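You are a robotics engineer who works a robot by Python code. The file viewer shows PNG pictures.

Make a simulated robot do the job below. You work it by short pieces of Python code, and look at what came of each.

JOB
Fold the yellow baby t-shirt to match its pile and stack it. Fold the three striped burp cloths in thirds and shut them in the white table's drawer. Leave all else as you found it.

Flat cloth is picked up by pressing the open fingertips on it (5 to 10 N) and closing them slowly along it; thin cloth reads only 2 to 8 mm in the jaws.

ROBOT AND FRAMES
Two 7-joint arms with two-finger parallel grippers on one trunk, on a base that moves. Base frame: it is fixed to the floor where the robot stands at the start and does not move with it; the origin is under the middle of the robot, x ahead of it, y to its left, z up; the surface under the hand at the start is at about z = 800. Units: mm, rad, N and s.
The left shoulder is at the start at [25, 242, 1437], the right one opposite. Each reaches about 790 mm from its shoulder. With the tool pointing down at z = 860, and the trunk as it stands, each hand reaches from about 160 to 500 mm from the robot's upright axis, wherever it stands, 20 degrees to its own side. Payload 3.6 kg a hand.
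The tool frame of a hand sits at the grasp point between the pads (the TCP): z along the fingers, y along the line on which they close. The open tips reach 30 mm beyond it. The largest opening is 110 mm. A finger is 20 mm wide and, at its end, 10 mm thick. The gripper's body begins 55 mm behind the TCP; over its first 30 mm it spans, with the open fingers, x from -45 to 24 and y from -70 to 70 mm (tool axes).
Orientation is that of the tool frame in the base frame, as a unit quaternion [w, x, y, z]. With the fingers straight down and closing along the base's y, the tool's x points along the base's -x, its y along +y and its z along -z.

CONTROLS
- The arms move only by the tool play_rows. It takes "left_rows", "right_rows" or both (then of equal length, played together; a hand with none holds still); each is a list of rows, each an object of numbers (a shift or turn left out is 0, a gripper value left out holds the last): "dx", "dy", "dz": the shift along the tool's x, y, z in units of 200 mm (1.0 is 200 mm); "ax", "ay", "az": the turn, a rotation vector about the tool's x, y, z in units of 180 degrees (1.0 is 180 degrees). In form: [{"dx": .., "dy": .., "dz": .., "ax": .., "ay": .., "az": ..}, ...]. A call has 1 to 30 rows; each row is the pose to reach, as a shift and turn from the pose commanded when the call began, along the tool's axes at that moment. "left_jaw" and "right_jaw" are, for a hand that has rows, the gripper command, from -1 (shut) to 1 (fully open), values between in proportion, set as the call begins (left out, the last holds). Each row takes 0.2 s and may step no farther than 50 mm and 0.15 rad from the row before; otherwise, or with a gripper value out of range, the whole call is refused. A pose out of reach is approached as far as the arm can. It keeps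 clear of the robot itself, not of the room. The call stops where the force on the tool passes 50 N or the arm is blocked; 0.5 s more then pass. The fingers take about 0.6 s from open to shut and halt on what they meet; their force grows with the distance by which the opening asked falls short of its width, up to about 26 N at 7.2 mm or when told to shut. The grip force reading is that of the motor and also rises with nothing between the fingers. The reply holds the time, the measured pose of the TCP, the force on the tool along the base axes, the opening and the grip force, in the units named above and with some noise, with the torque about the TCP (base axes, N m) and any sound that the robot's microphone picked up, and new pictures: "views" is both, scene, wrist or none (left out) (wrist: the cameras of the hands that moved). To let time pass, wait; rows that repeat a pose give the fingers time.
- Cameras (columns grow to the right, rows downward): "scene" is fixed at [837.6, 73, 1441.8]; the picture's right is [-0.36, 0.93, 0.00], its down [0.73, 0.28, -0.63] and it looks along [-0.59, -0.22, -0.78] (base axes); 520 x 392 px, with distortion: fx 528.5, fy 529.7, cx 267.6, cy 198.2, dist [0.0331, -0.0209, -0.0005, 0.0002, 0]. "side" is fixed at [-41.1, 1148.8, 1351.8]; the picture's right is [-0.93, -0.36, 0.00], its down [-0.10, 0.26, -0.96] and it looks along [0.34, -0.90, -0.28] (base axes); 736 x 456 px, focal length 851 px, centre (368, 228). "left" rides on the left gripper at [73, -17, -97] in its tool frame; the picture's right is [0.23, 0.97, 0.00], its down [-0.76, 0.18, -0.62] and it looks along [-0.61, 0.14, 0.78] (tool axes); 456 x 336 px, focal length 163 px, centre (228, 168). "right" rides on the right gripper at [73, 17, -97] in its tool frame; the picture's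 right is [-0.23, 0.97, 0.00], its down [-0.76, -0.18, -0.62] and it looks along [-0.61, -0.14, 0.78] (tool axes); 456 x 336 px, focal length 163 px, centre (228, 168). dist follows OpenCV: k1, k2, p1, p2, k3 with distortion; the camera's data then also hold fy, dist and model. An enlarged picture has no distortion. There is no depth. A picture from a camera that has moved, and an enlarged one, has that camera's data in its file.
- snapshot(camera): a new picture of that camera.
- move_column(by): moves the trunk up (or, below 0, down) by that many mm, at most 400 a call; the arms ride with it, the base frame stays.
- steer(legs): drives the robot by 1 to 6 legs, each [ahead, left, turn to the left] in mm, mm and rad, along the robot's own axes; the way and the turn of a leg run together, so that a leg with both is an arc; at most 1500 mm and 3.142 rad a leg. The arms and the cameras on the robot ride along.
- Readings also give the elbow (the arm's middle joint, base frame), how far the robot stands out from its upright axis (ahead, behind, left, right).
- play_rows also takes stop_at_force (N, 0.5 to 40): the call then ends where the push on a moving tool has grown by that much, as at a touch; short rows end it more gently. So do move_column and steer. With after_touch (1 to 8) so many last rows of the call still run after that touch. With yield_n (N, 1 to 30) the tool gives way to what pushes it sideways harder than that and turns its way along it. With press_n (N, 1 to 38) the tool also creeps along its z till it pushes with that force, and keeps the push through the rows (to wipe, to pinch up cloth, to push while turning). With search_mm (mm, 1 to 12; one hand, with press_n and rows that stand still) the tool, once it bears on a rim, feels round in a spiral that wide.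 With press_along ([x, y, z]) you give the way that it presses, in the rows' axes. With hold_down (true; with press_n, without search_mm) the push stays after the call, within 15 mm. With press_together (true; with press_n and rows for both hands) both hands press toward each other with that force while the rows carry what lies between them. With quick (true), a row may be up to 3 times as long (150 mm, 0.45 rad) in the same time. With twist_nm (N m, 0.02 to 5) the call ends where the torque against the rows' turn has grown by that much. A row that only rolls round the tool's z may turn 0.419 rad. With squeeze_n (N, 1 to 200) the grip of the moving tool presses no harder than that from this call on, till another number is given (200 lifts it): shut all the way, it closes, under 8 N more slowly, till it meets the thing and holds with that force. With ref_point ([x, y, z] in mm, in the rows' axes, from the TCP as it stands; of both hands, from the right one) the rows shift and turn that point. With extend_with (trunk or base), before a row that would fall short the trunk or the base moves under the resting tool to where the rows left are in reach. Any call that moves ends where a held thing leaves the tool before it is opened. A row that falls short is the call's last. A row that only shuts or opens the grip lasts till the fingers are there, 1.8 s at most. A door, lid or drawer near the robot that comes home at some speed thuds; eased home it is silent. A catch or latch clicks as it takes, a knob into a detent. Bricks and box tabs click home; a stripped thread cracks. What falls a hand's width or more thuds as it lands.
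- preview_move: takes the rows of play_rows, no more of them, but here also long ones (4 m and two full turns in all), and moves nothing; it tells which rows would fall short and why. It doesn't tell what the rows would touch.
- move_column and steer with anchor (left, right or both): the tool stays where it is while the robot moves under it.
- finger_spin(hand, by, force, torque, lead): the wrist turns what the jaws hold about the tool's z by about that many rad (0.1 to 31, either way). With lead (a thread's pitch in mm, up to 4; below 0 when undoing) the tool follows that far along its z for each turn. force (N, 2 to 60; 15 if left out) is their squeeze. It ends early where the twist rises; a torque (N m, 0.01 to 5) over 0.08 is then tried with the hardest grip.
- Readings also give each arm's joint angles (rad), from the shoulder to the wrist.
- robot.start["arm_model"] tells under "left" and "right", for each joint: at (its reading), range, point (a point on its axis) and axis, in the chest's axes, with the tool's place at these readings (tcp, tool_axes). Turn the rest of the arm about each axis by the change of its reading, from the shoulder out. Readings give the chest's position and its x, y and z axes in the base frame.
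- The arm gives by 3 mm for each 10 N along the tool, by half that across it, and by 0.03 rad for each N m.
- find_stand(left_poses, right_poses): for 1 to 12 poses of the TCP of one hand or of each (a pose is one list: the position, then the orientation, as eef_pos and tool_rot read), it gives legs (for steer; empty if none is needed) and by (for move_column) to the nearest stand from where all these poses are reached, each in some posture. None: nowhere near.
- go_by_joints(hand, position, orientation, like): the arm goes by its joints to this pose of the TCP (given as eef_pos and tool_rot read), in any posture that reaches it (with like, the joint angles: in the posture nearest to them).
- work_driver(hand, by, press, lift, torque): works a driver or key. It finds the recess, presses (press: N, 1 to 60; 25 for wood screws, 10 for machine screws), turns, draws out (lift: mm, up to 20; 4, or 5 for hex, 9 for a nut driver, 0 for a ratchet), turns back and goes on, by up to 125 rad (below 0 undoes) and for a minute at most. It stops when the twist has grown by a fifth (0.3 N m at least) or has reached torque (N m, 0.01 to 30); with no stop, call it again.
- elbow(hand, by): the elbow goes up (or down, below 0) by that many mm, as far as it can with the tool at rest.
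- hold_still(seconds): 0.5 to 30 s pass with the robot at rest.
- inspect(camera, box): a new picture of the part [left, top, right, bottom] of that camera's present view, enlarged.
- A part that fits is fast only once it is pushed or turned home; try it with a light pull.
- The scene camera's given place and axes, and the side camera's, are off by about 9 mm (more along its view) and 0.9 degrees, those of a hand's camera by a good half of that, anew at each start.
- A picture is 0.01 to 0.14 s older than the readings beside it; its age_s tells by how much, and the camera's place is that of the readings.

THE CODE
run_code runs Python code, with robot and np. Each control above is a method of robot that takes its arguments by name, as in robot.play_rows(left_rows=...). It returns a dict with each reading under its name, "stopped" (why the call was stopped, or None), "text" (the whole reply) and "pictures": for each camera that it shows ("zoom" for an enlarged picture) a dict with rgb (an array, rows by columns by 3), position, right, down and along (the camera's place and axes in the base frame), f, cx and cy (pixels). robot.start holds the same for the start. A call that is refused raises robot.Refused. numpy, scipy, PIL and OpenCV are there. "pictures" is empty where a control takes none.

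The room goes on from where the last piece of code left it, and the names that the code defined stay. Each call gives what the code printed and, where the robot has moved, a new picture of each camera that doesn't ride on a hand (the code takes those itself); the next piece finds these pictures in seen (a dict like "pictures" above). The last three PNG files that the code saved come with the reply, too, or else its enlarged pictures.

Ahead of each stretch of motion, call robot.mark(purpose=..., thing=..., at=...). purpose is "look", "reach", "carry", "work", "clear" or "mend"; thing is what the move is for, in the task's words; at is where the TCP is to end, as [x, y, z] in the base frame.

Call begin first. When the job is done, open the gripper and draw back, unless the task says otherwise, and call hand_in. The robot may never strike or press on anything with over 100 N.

Request:
begin()

```text
The code runs in /workdir/runs/start0.
time_s: 0.0
left_eef_pos: [343.2, 60.6, 1040.4]
left_tool_rot: [-0.001, 0.0, 1.0, 0.005]
left_wrist_force: [0.0, 0.0, 0.0]
left_ft_torque: [0.0, 0.0, 0.0]
left_width: 110.2
left_finger_force: 0.0
left_joint angles: [0.798, 0.375, -1.316, 1.792, 1.527, -2.032, 1.969]
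left_elbow: [243.0, 330.1, 1229.1]
right_eef_pos: [385.3, -277.2, 950.0]
right_tool_rot: [0.002, -0.003, 1.0, 0.003]
right_wrist_force: [0.0, 0.0, 0.0]
right_ft_torque: [0.0, 0.0, 0.0]
right_width: 110.2
right_finger_force: 0.0
right_joint angles: [0.173, -0.122, 0.25, 1.566, 2.286, 2.079, 2.182]
right_elbow: [102.1, -210.9, 1134.8]
trunk travel left (down, up): [-550.0, 213.0]
robot x, y, heading: [-2.2, 2.4, -0.0]
stands out: [440.0, 270.0, 400.0, 350.0]
chest position: [5.7, 0.2, 1437.0]
chest axes: [[0.9999, 0.0, -0.0151], [0.0, 1.0, 0.0], [0.0151, 0.0, 0.9999]]
at 0 s; pictures: scene, side
```

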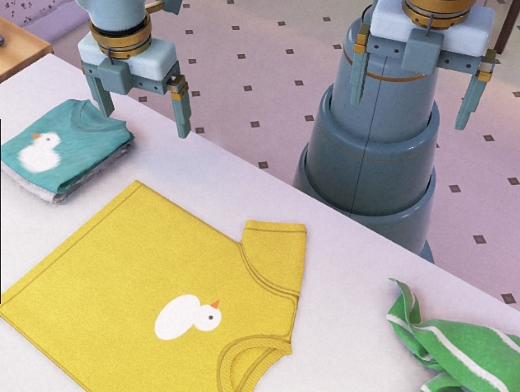

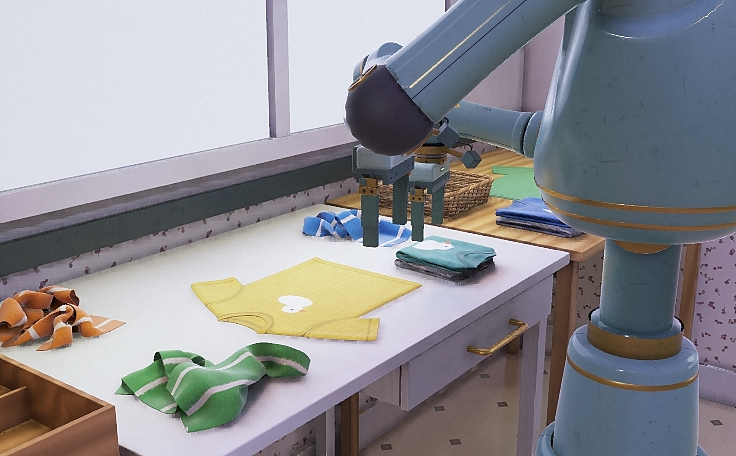

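```python
from PIL import Image
import cv2, json
print(robot.start.keys())
print(robot.start['text'] if 'text' in robot.start else '')
P={}
for c in ['scene','side','left','right']:
    r=robot.snapshot(camera=c)
    print(r.keys())
    P[c]=r['pictures'][c]
    print({k:v for k,v in P[c].items() if k!='rgb'})
def save(p,name,s=2):
    im=Image.fromarray(p['rgb'] if isinstance(p,dict) else p)
    im=im.resize((int(im.width*s),int(im.height*s)),Image.LANCZOS); im.save(name)
save(P['left'],'l.png',2.5);save(P['right'],'r.png',2.5);save(P['scene'],'s.png',2.5)
print(robot.start['arm_model'])
```

```text
dict_keys(['stopped', 'text', 'time_s', 'left_eef_pos', 'left_tool_rot', 'left_wrist_force', 'left_ft_torque', 'left_width', 'left_finger_force', 'left_joint angles', 'left_elbow', 'right_eef_pos', 'right_tool_rot', 'right_wrist_force', 'right_ft_torque', 'right_width', 'right_finger_force', 'right_joint angles', 'right_elbow', 'trunk travel left (down, up)', 'robot x, y, heading', 'stands out', 'chest position', 'chest axes', 'pictures', 'arm_model'])
time_s: 0.0
left_eef_pos: [343.2, 60.6, 1040.4]
left_tool_rot: [-0.001, 0.0, 1.0, 0.005]
left_wrist_force: [0.0, 0.0, 0.0]
left_ft_torque: [0.0, 0.0, 0.0]
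left_width: 110.2
left_finger_force: 0.0
left_joint angles: [0.798, 0.375, -1.316, 1.792, 1.527, -2.032, 1.969]
left_elbow: [243.0, 330.1, 1229.1]
right_eef_pos: [385.3, -277.2, 950.0]
right_tool_rot: [0.002, -0.003, 1.0, 0.003]
right_wrist_force: [0.0, 0.0, 0.0]
right_ft_torque: [0.0, 0.0, 0.0]
right_width: 110.2
right_finger_force: 0.0
right_joint angles: [0.173, -0.122, 0.25, 1.566, 2.286, 2.079, 2.182]
right_elbow: [102.1, -210.9, 1134.8]
trunk travel left (down, up): [-550.0, 213.0]
robot x, y, heading: [-2.2, 2.4, -0.0]
stands out: [440.0, 270.0, 400.0, 350.0]
chest position: [5.7, 0.2, 1437.0]
chest axes: [[0.9999, 0.0, -0.0151], [0.0, 1.0, 0.0], [0.0151, 0.0, 0.9999]]
dict_keys(['stopped', 'text', 'taken', 'pictures'])
{'position': array([ 837.6,   73. , 1441.8]), 'right': array([-0.3554,  0.9347,  0.    ]), 'down': array([ 0.7282,  0.2769, -0.627 ]), 'along': array([-0.586 , -0.2228, -0.779 ]), 'f': 528.5, 'cx': 267.6, 'cy': 198.2, 'fy': 529.7, 'dist': array([ 0.0331, -0.0209, -0.0005,  0.0002,  0.    ]), 'model': 'radial', 'age_s': 0.037}
dict_keys(['stopped', 'text', 'taken', 'pictures'])
{'position': array([ -41.1, 1148.8, 1351.8]), 'right': array([-0.9345, -0.356 ,  0.    ]), 'down': array([-0.0989,  0.2597, -0.9606]), 'along': array([ 0.342 , -0.8977, -0.2779]), 'f': 850.9, 'cx': 368.0, 'cy': 228.0, 'age_s': 0.054}
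dict_keys(['stopped', 'text', 'taken', 'pictures'])
{'position': array([ 270.3,   41.9, 1137.5]), 'right': array([-0.2262,  0.974 ,  0.0105]), 'down': array([0.7629, 0.1705, 0.6236]), 'along': array([ 0.6056,  0.149 , -0.7817]), 'f': 163.2, 'cx': 228.0, 'cy': 168.0, 'age_s': 0.039}
dict_keys(['stopped', 'text', 'taken', 'pictures'])
{'position': array([ 311.7, -261.1, 1048. ]), 'right': array([0.222 , 0.975 , 0.0058]), 'down': array([ 0.7585, -0.1764,  0.6274]), 'along': array([ 0.6127, -0.1349, -0.7787]), 'f': 163.2, 'cx': 228.0, 'cy': 168.0, 'age_s': 0.041}
{'left': {'at': [0.79762, 0.37594, -1.31528, 1.79193, 1.52664, -2.03174, 1.96943], 'range': [[-1.15192, 2.96706], [-0.40143, 2.56563], [-2.56563, 2.56563], [0.03491, 2.51327], [-2.86234, 2.86234], [-2.86234, 2.86234], [-3.00197, 3.00197]], 'point': [[19.5, 173.7, 0.2], [19.5, 241.7, 0.2], [81.8, 276.1, -60.5], [239.9, 330.1, -204.3], [286.8, 246.4, -216.1], [340.5, 58.7, -201.0], [341.3, 59.2, -256.0]], 'axis': [[0.0, -1.0, 0.0], [0.6981, 0.0, 0.716], [-0.6659, -0.3672, 0.6494], [-0.609, -0.2351, -0.7575], [-0.2743, 0.9586, -0.077], [-0.8043, 0.3313, 0.4933], [-0.0129, -0.0103, 0.9999]], 'slides': [False, False, False, False, False, False, False], 'tcp': [343.0, 60.6, -391.0], 'tool_axes': [[-0.9999, 0.0004, -0.0129], [0.0003, 0.9999, 0.0103], [0.0129, 0.0103, -0.9999]]}, 'right': {'at': [0.17366, -0.12182, 0.25011, 1.56626, 2.28568, 2.07816, 2.18219], 'range': [[-1.15192, 2.96706], [-0.40143, 2.56563], [-2.56563, 2.56563], [0.03491, 2.51327], [-2.86234, 2.86234], [-2.86234, 2.86234], [-3.00197, 3.00197]], 'point': [[19.5, -173.6, 0.3], [19.5, -241.7, 0.3], [35.6, -230.3, -91.2], [101.1, -210.9, -300.7], [194.5, -229.9, -316.9], [382.5, -277.9, -290.8], [383.7, -277.7, -345.8]], 'axis': [[0.0, -1.0, 0.0], [-0.9849,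 0.0, -0.1731], [0.1718, 0.1216, -0.9776], [-0.2234, -0.9617, -0.1589], [0.9602, -0.2451, 0.1336], [0.7166, 0.5035, -0.4827], [0.0214, 0.0045, -0.9998]], 'slides': [False, False, False, False, False, False, False], 'tcp': [386.6, -277.1, -480.7], 'tool_axes': [[-0.9998, -0.006, -0.0214], [-0.0061, 1.0, 0.0044], [0.0214, 0.0045, -0.9998]]}}
at 0 s; pictures: l.png, r.png, s.png
```

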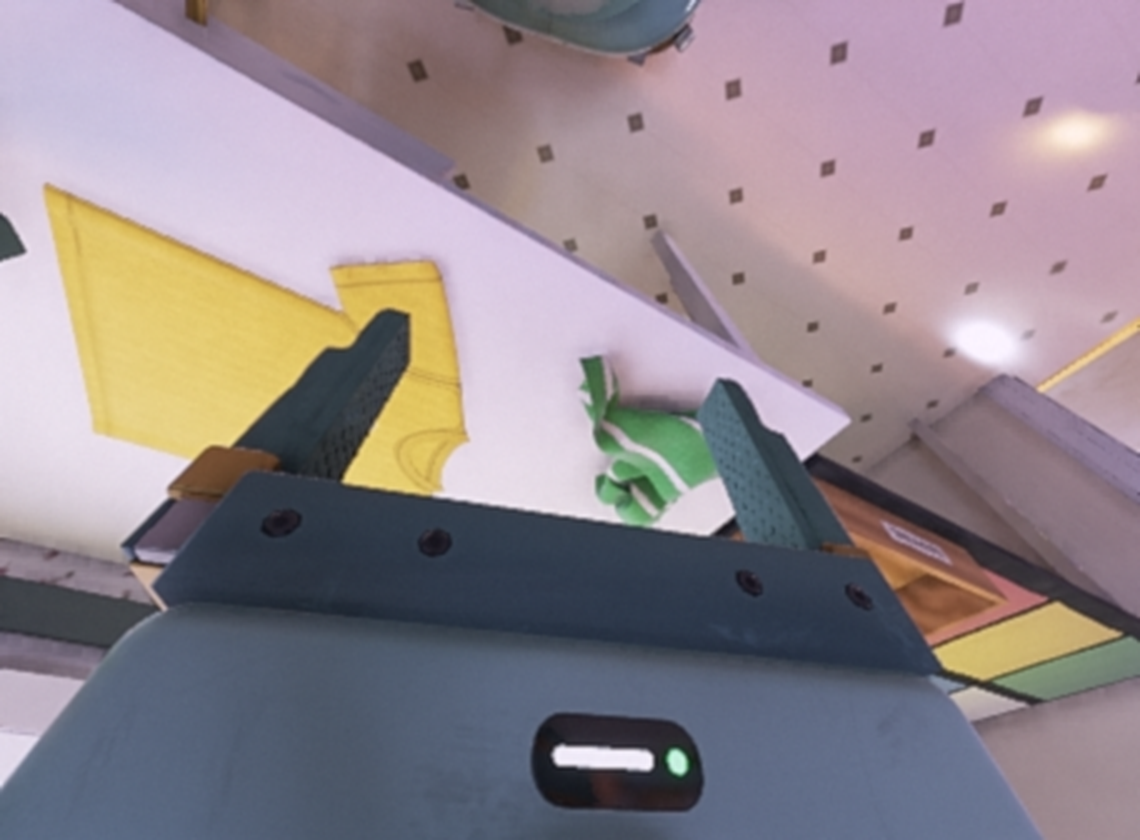

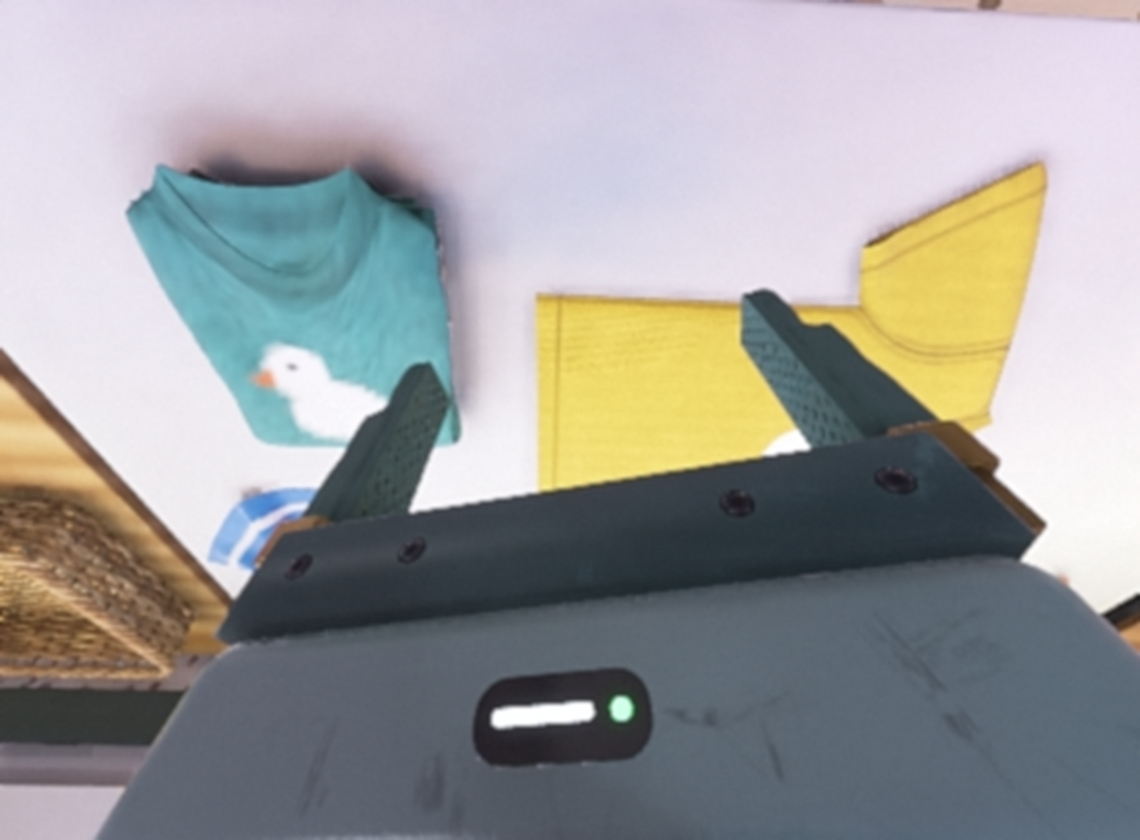

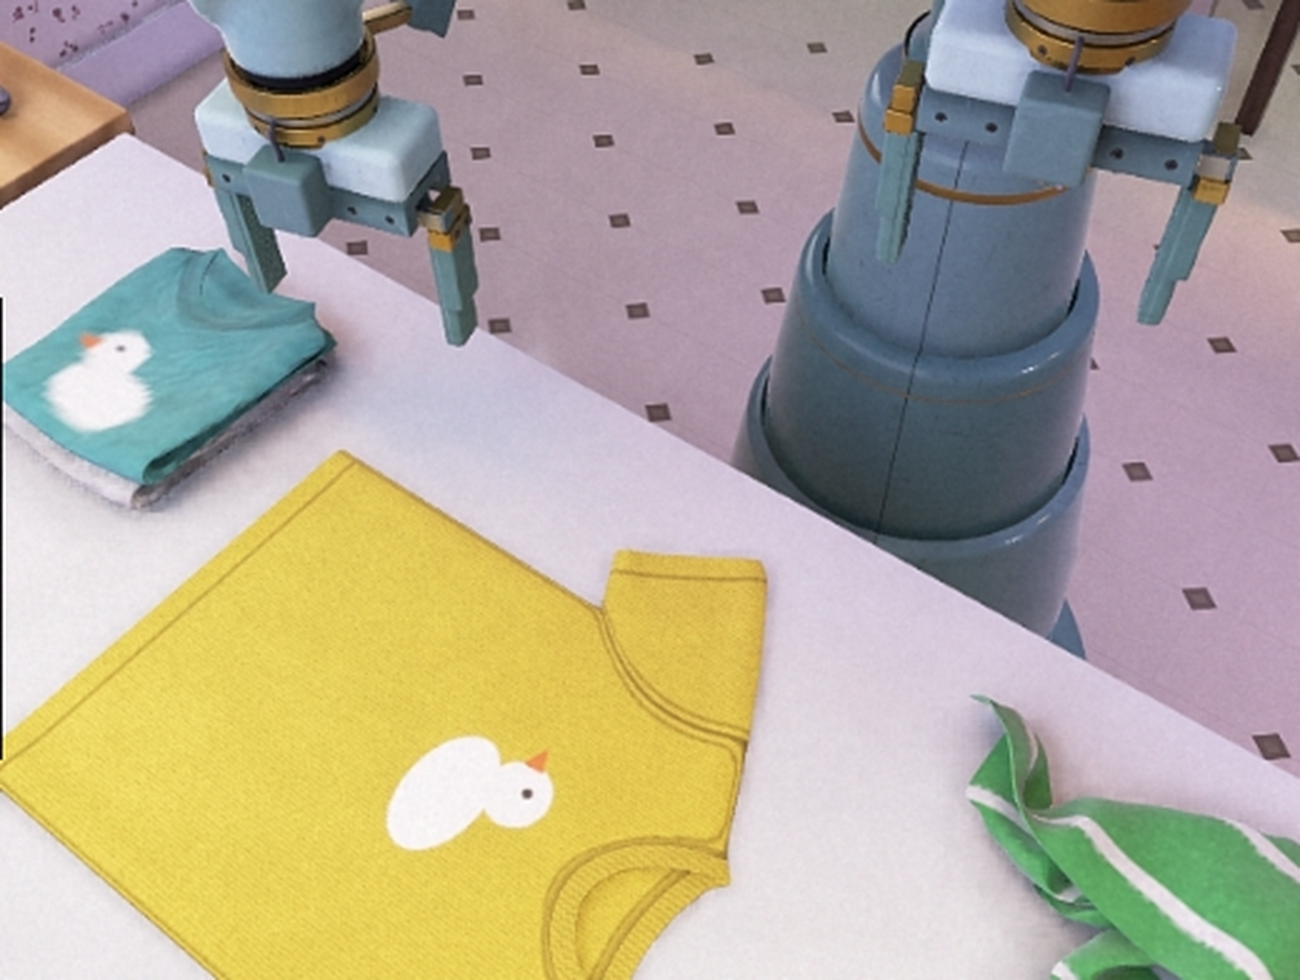

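```python
def zoom(cam,box,name=None,s=1):
    r=robot.inspect(camera=cam,box=box)
    p=r['pictures']['zoom']
    if name: save(p,name,s)
    return p
z1=zoom('side',[280,160,620,330],'z1.png',1.5)
z2=zoom('side',[0,240,340,456],'z2.png',1.5)
z3=zoom('side',[340,240,620,456],'z3.png',1.5)
print(z1['rgb'].shape,{k:v for k,v in z1.items() if k!='rgb'})
```

```text
(456, 736, 3) {'position': array([ -41.1, 1148.8, 1351.8]), 'right': array([-0.9345, -0.356 ,  0.    ]), 'down': array([-0.0989,  0.2597, -0.9606]), 'along': array([ 0.342 , -0.8977, -0.2779]), 'f': 1842.0, 'cx': 190.5, 'cy': 191.2, 'age_s': 0.054}
at 0 s; pictures: z1.png, z2.png, z3.png
```

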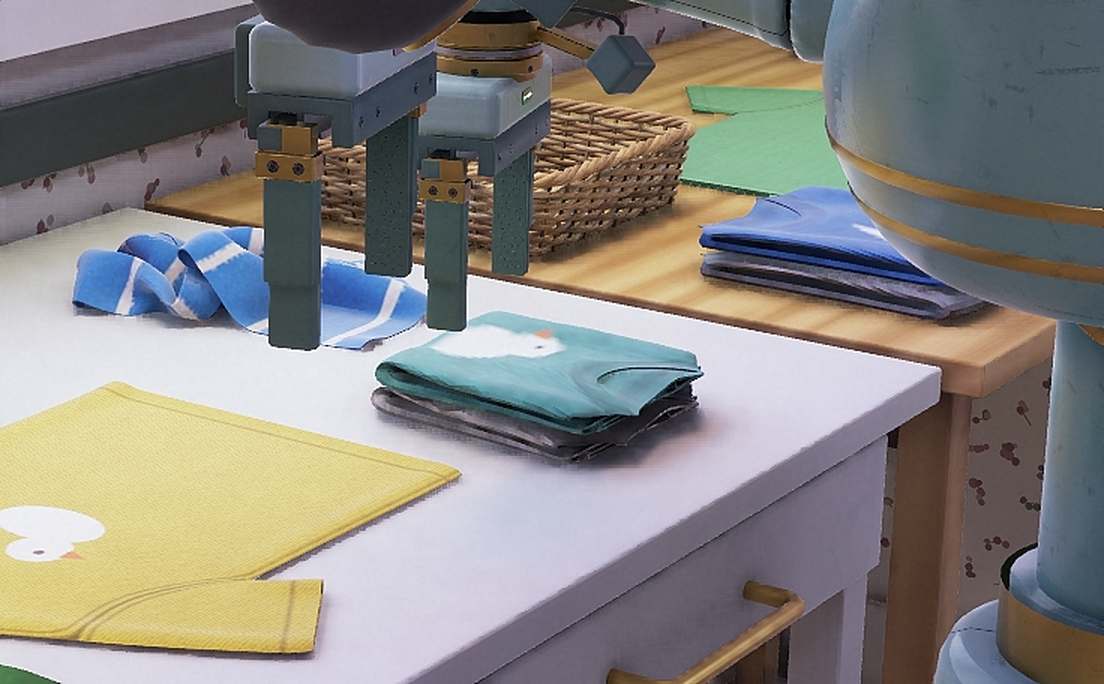

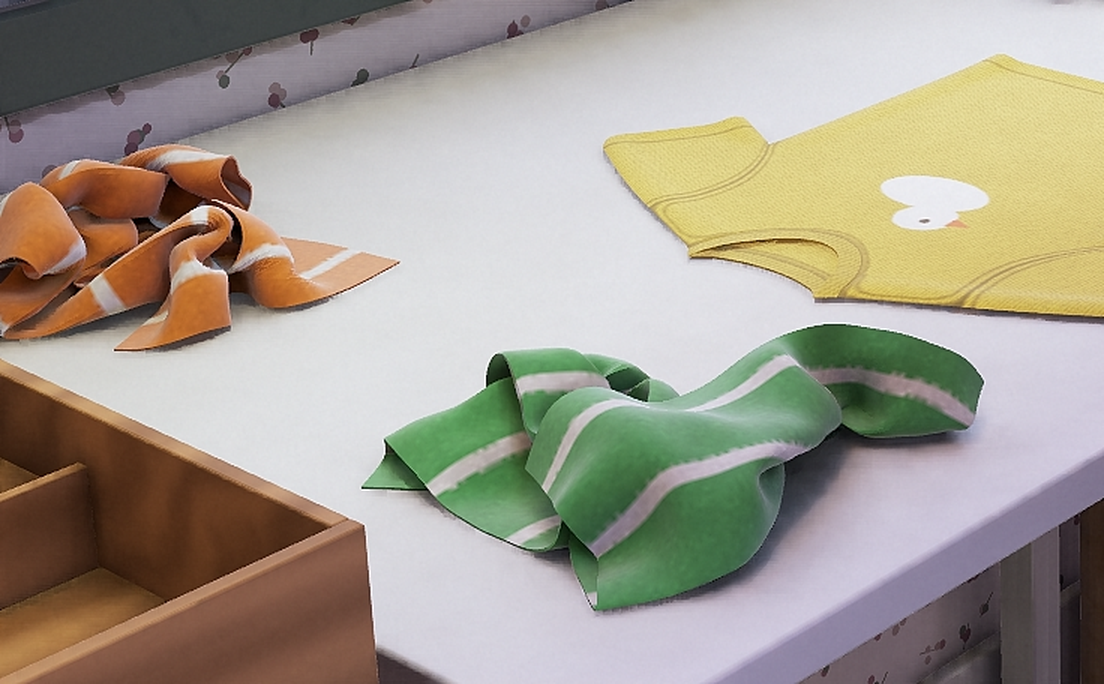

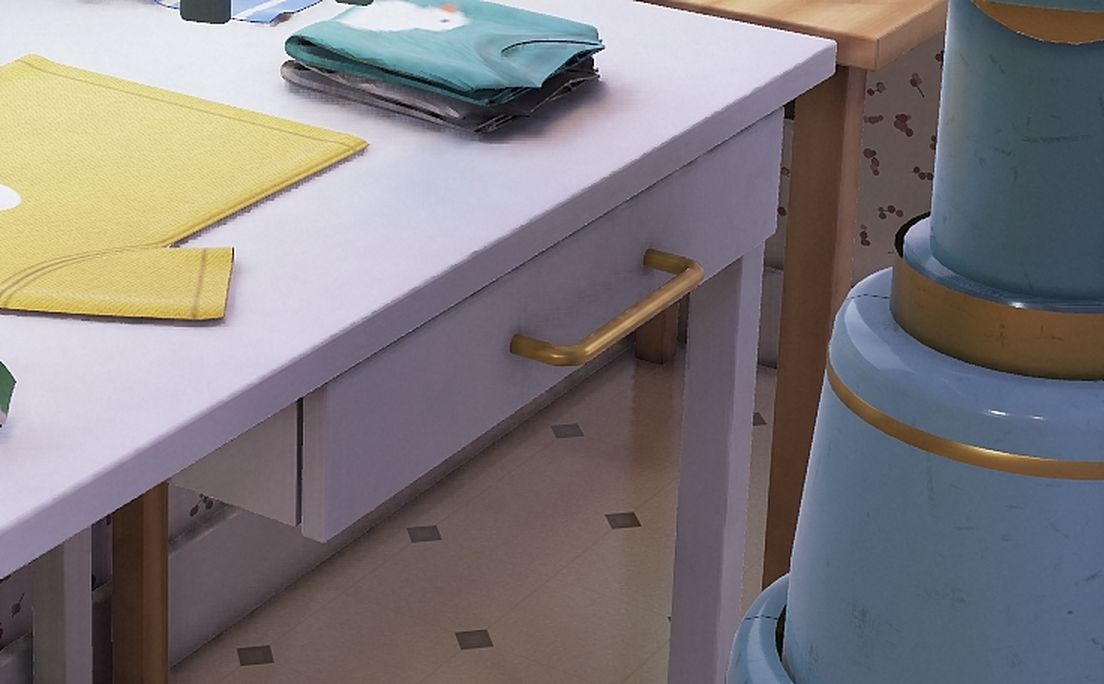

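```python
from scipy.spatial.transform import Rotation as Rot
def proj(p,X):
    X=np.asarray(X,float)
    d=X-p['position']
    x=d@p['right'];y=d@p['down'];z=d@p['along']
    z=np.where(z>1,z,np.nan)
    x=x/z;y=y/z
    if 'dist' in p and p.get('dist') is not None:
        k1,k2,p1,p2,k3=p['dist'];r2=x*x+y*y
        g=1+k1*r2+k2*r2*r2+k3*r2**3
        g=np.where(r2<1.5,g,np.nan)
        x,y=x*g+2*p1*x*y+p2*(r2+2*x*x),y*g+p1*(r2+2*y*y)+2*p2*x*y
    return np.stack([p['f']*x+p['cx'],p.get('fy',p['f'])*y+p['cy']],-1)
def ray(p,u,v):
    x=(u-p['cx'])/p['f'];y=(v-p['cy'])/p.get('fy',p['f'])
    if 'dist' in p and p.get('dist') is not None:
        q=cv2.undistortPoints(np.array([[[x,y]]],float),np.eye(3),np.array(p['dist'],float))[0,0];x,y=q
    d=p['along']+x*p['right']+y*p['down']
    return d/np.linalg.norm(d)
def hit(p,u,v,z=800):
    d=ray(p,u,v);t=(z-p['position'][2])/d[2]
    return p['position']+t*d
def tri(obs):
    A=np.zeros((3,3));b=np.zeros(3)
    for p,u,v in obs:
        d=ray(p,u,v);M=np.eye(3)-np.outer(d,d);A+=M;b+=M@p['position']
    X=np.linalg.solve(A,b)
    return X,[float(np.linalg.norm(np.cross(X-p['position'],ray(p,u,v)))) for p,u,v in obs]
def ortho(p,xr=(200,1000),yr=(-750,650),z=800,s=1.0,grid=50,name=None,marks=None):
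    # up = +x, left = +y
    xs=np.arange(xr[1],xr[0],-1/s);ys=np.arange(yr[1],yr[0],-1/s)
    Y,X=np.meshgrid(ys,xs)
    uv=proj(p,np.stack([X,Y,np.full_like(X,z)],-1)).astype(np.float32)
    uv=np.nan_to_num(uv,nan=-100)
    im=cv2.remap(np.ascontiguousarray(p['rgb']),uv[...,0]-0.5,uv[...,1]-0.5,cv2.INTER_CUBIC)
    if grid:
        ov=im.copy()
        for x in range(int(np.ceil(xr[0]/grid)*grid),int(xr[1]),grid):
            r=int(round((xr[1]-x)*s));cv2.line(ov,(0,r),(im.shape[1],r),(255,0,0) if x%100==0 else (0,0,0),1)
        for y in range(int(np.ceil(yr[0]/grid)*grid),int(yr[1]),grid):
            c=int(round((yr[1]-y)*s));cv2.line(ov,(c,0),(c,im.shape[0]),(255,0,0) if y%100==0 else (0,0,0),1)
        im=cv2.addWeighted(im,0.75,ov,0.25,0)
        for x in range(int(np.ceil(xr[0]/grid)*grid),int(xr[1]),grid):
            r=int(round((xr[1]-x)*s));cv2.putText(im,str(x),(2,r-2),0,0.4,(255,0,0),1)
        for y in range(int(np.ceil(yr[0]/grid)*grid),int(yr[1]),grid):
            c=int(round((yr[1]-y)*s));cv2.putText(im,str(y),(c+2,12),0,0.4,(255,0,0),1)
    if marks is not None:
        for m in marks:
            cv2.drawMarker(im,(int(round((yr[1]-m[1])*s)),int(round((xr[1]-m[0])*s))),(255,0,255),cv2.MARKER_CROSS,12,1)
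    if name: Image.fromarray(im).save(name)
    return im
ortho(P['scene'],name='o1.png');ortho(P['side'],xr=(200,1100),yr=(-850,650),name='o2.png');ortho(P['right'],name='o3.png');
```

```text
at 0 s; pictures: o1.png, o2.png, o3.png
```

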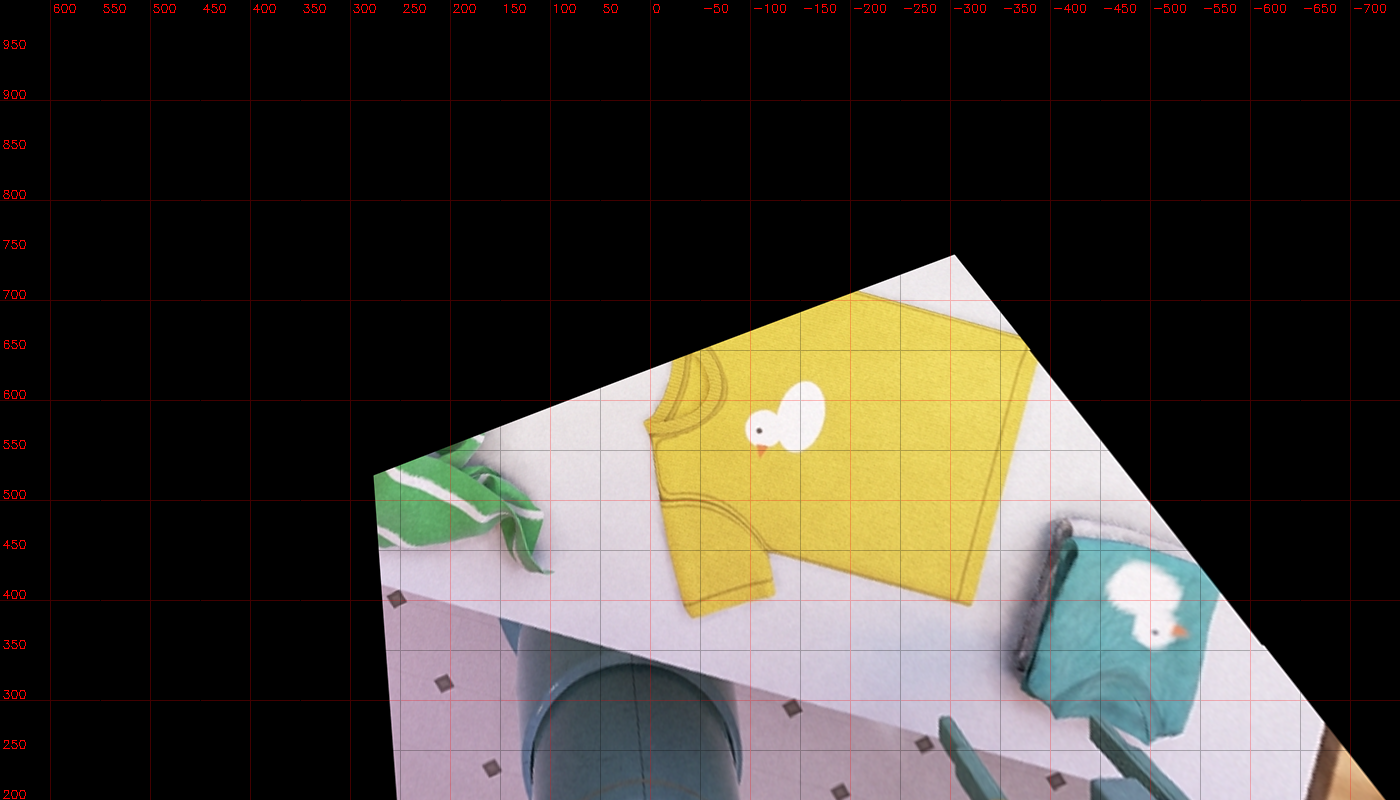

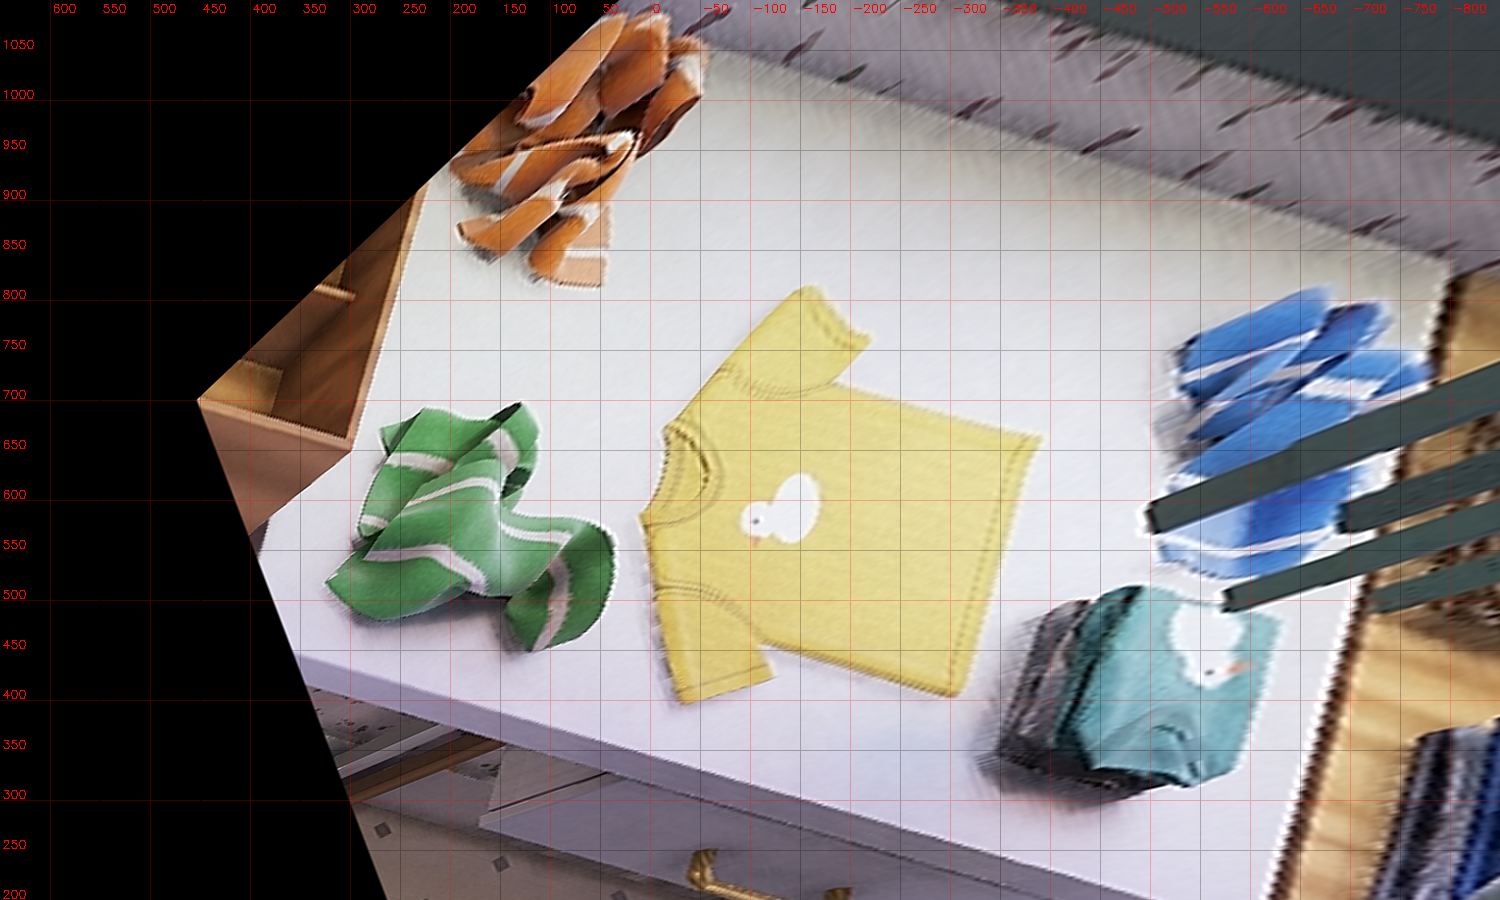

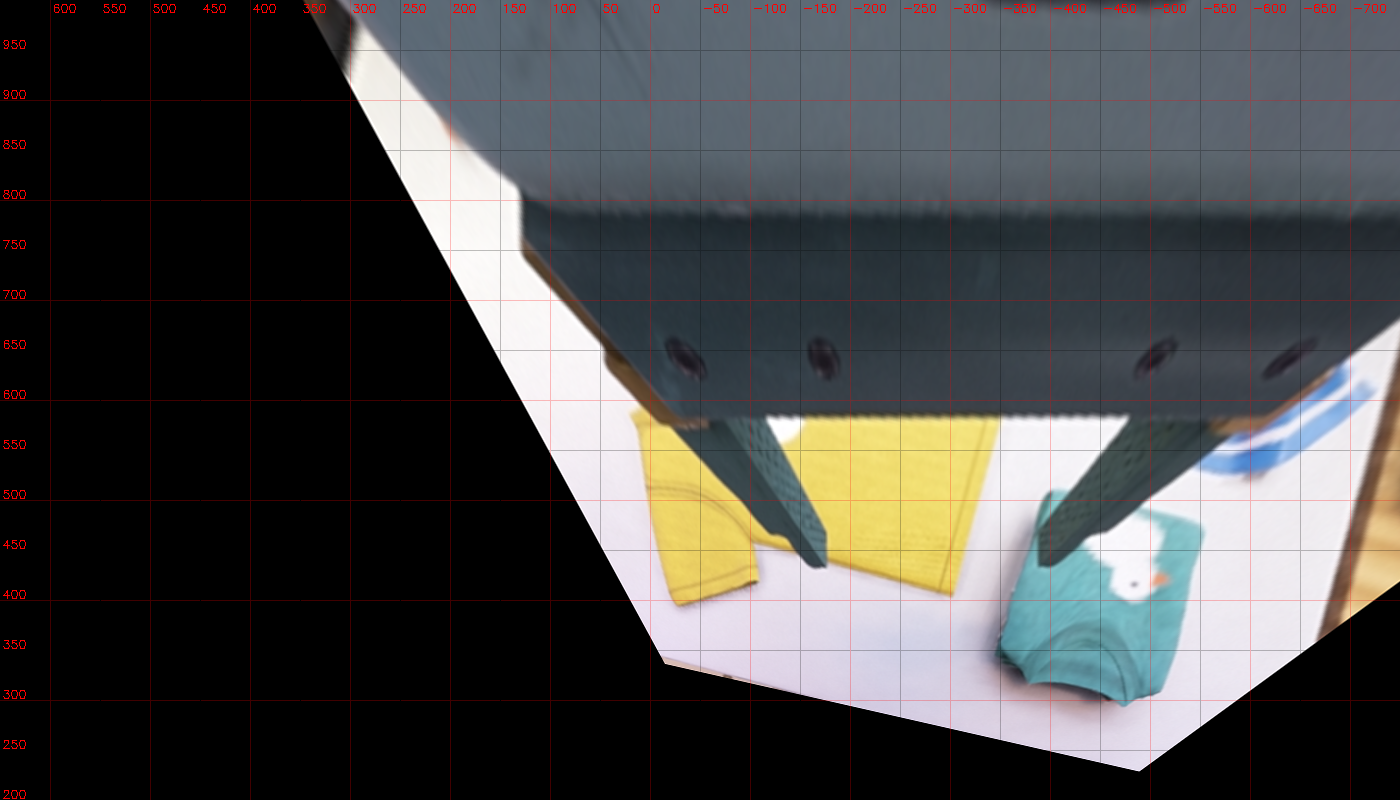

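```python
import time
zp1=zoom('side',[385,220,505,295],'z1.png',1.5)
zp2=zoom('scene',[0,85,160,205],'z2.png',2)
zp3=zoom('side',[470,150,610,245],'z3.png',1.5)
```

```text
at 0 s; pictures: z1.png, z2.png, z3.png
```

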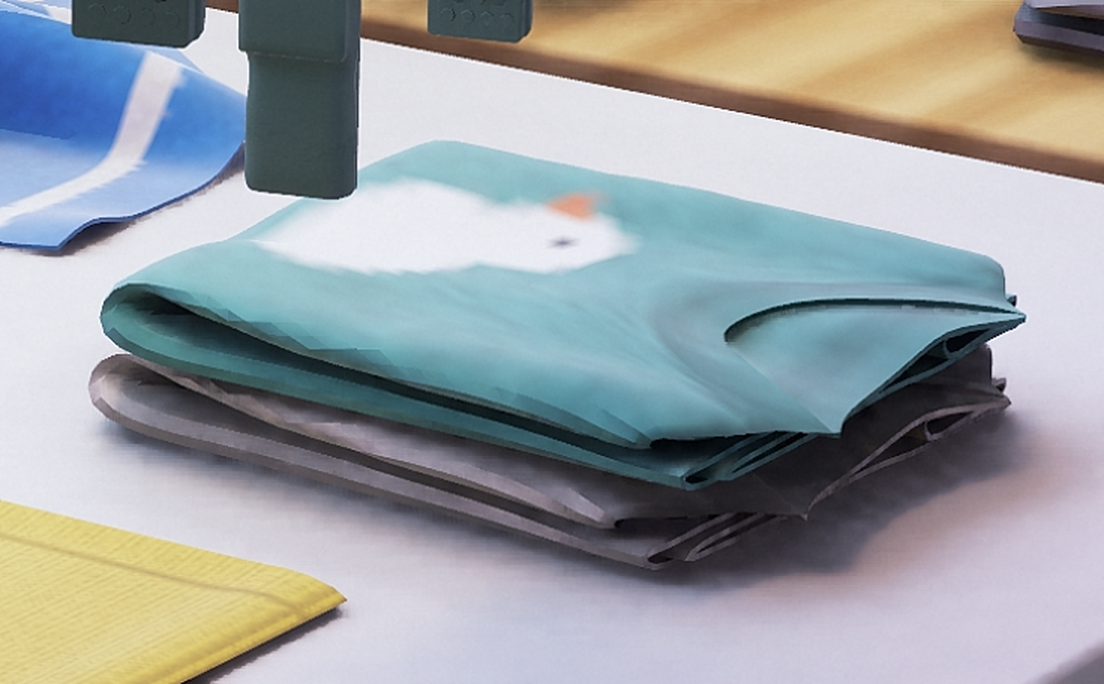

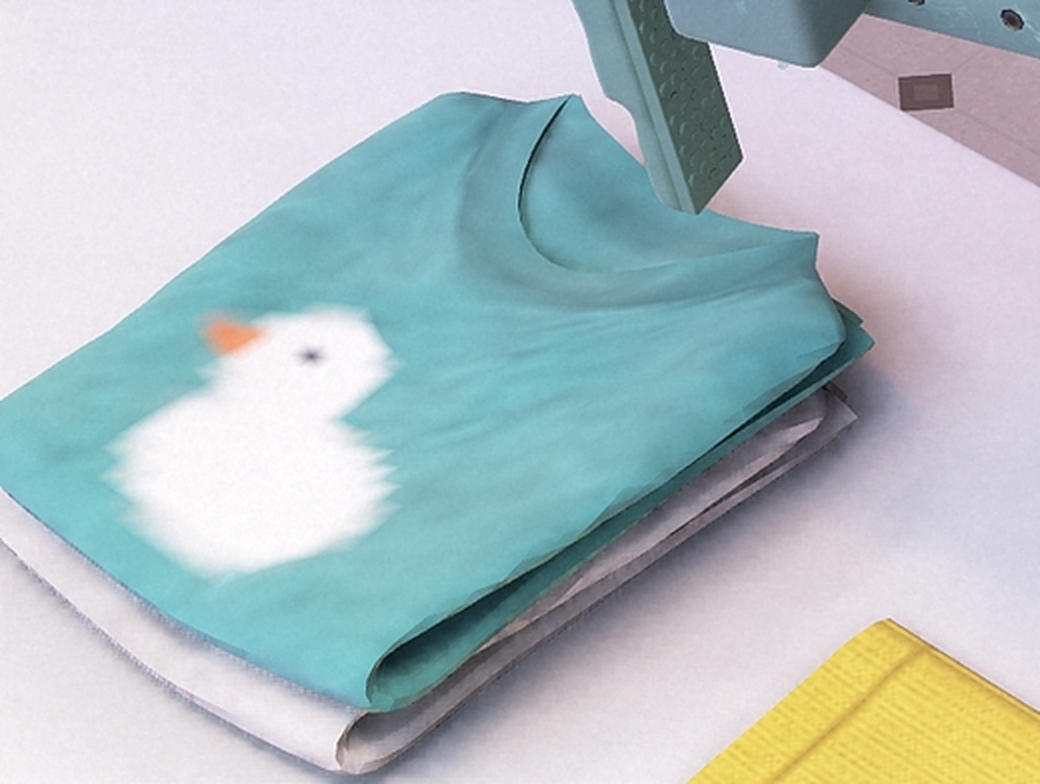

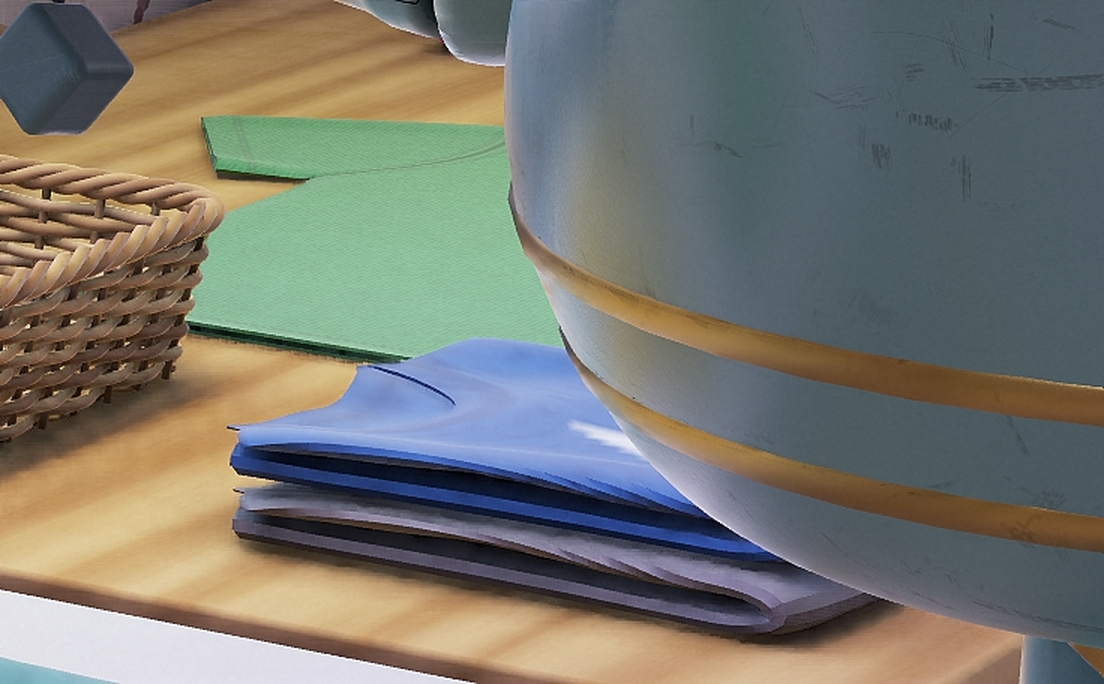

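```python
print('eye',tri([(zp2,311/2,355/2),(zp1,563/1.5,242/1.5),(P['right'],291/2.5,367/2.5)]))
print('neckL',tri([(zp2,820/2,232/2),(zp1,840/1.5,433/1.5),(P['right'],350/2.5,167/2.5)]))
print('neckR',tri([(zp2,578/2,95/2),(zp1,1026/1.5,317/1.5),(P['right'],160/2.5,165/2.5)]))
print('hem near',tri([(zp2,888/2,619/2),(zp1,346/1.5,600/1.5),(P['right'],538/2.5,294/2.5),(P['left'],46/2.5,185/2.5)]))
print('sleeve top',tri([(P['scene'],765/2.5,562/2.5),(z1,313/1.5,651/1.5),(P['right'],1044/2.5,162/2.5),(P['left'],436/2.5,260/2.5)]))
print('sleeve low',tri([(P['scene'],617/2.5,550/2.5),(z1,322/1.5,580/1.5),(P['right'],864/2.5,244/2.5),(P['left'],331/2.5,267/2.5)]))
zs=zoom('scene',[200,190,340,392],'z1.png',2)
zs2=zoom('side',[180,245,430,350],'z2.png',2)
zs3=zoom('side',[340,170,470,260],'z3.png',1.5)
```

```text
eye (array([ 400.5282342 , -461.06501909,  835.25751351]), [9.478671382258526, 3.501416233490725, 6.455468287946407])
neckL (array([ 314.18450933, -369.97253932,  830.72196422]), [10.006243024263302, 4.674349925696201, 6.2081357988375485])
neckR (array([ 293.58712145, -454.78703535,  831.88143091]), [10.58267169176701, 3.5903856013916093, 7.357836639654887])
hem near (array([ 401.9222982 , -305.71509235,  804.08476188]), [9.396155332489622, 4.79392032565528, 5.243915548780541, 0.8235809945626312])
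sleeve top (array([391.82738544, -33.751764  , 806.07338675]), [5.572343706927384, 5.906273956307482, 1.7152351123044507, 1.228775505445261])
sleeve low (array([ 415.55060871, -115.56283457,  807.97136525]), [7.232112097759188, 6.095309690056856, 2.709264992911466, 1.0184214445656465])
at 0 s; pictures: z1.png, z2.png, z3.png
```

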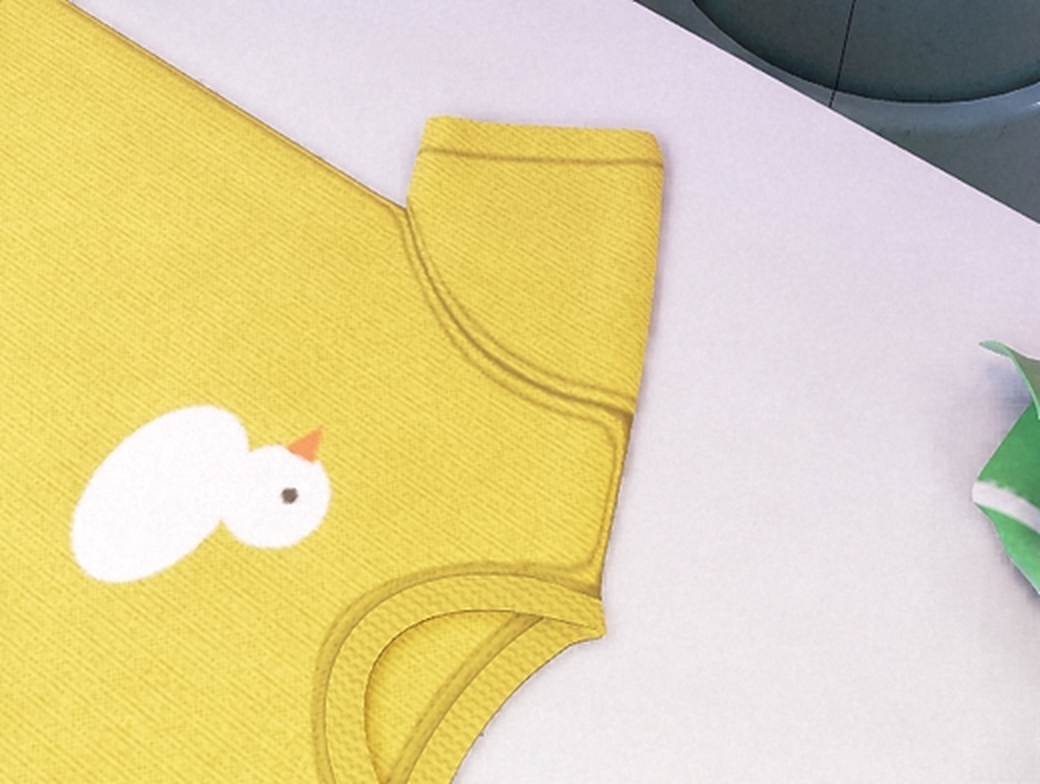

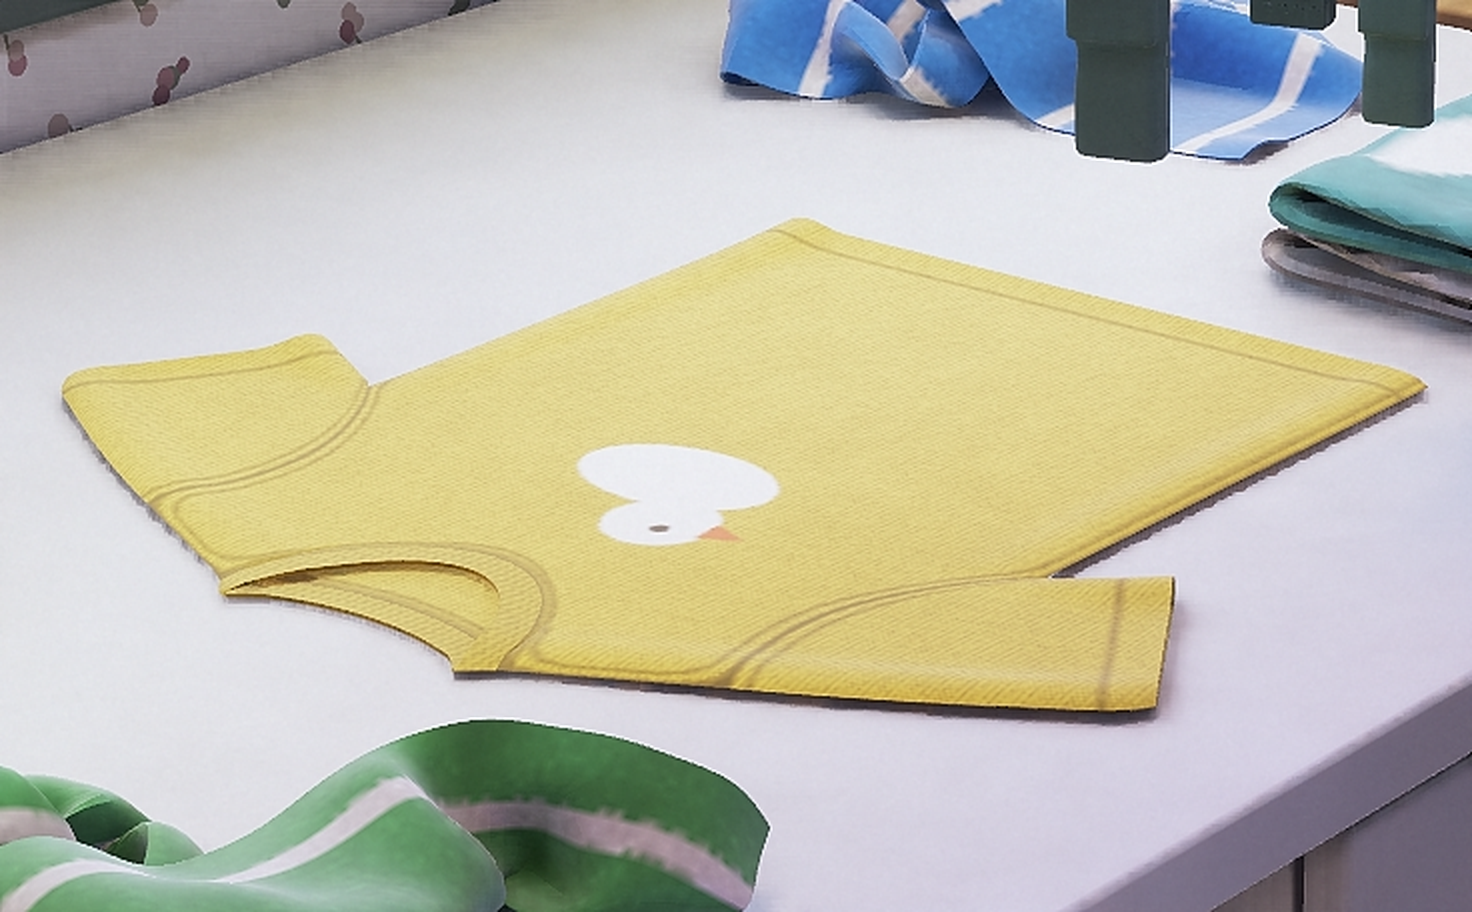

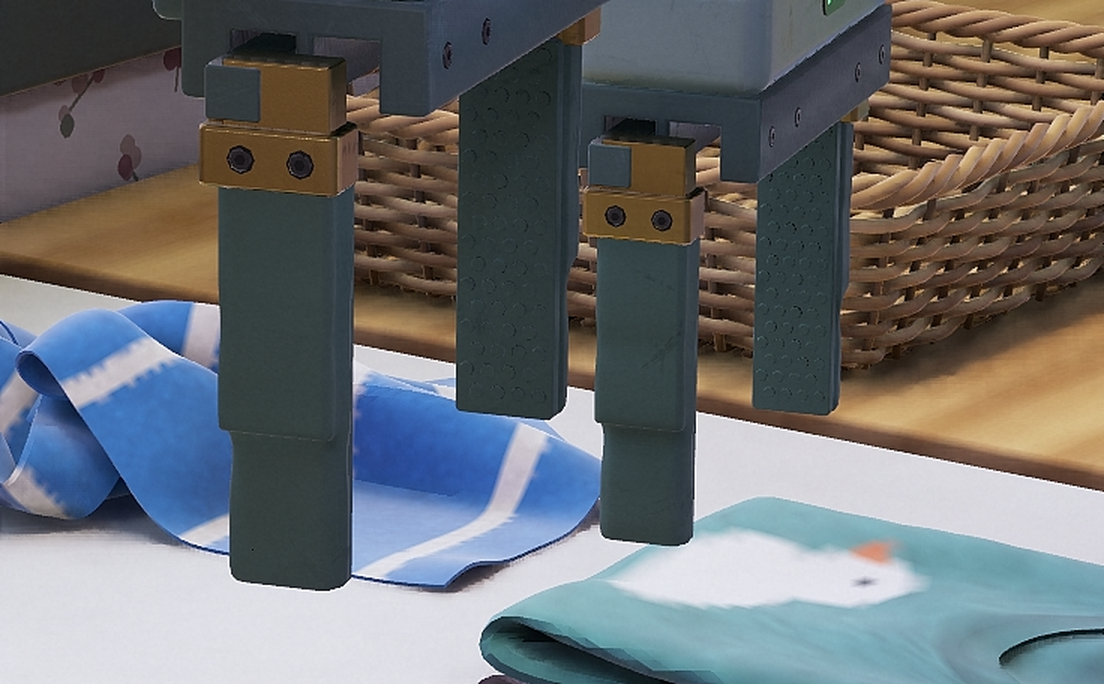

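```python
st=robot.start
def RT(q): return Rot.from_quat([q[1],q[2],q[3],q[0]]).as_matrix()
def tipcorners(pos,q,w):
    R=RT(q);out=[]
    for s in(1,-1):
        for x in(-10,10):
            for y in (w/2,w/2+10):
                out.append(np.array(pos)+R@np.array([x,s*y,30]))
    return np.array(out)
def draw(p,pts,name,s=2,col=(255,0,0)):
    im=np.array(Image.fromarray(p['rgb']).resize((int(p['rgb'].shape[1]*s),int(p['rgb'].shape[0]*s)),Image.LANCZOS))
    for i,uv in enumerate(proj(p,pts)):
        if np.isfinite(uv).all():
            cv2.circle(im,(int(uv[0]*s),int(uv[1]*s)),3,col,-1);cv2.putText(im,str(i),(int(uv[0]*s)+4,int(uv[1]*s)),0,0.45,col,1)
    if name:Image.fromarray(im).save(name)
    return im
TL=tipcorners(st['left_eef_pos'],st['left_tool_rot'],110.2);TR=tipcorners(st['right_eef_pos'],st['right_tool_rot'],110.2)
za=zoom('scene',[80,70,210,168]);zb=zoom('scene',[340,55,480,160])
a=draw(za,TR,None,1.5);b=draw(zb,TL,None,1.5);Image.fromarray(np.hstack([a,b])).save('z1.png')
zl=zoom('left',[110,90,330,220]);zr=zoom('right',[130,90,350,220])
draw(zl,TL,'z2.png',2.5);draw(zr,TR,'z3.png',2.5)
```

```text
at 0 s; pictures: z1.png, z2.png, z3.png
```

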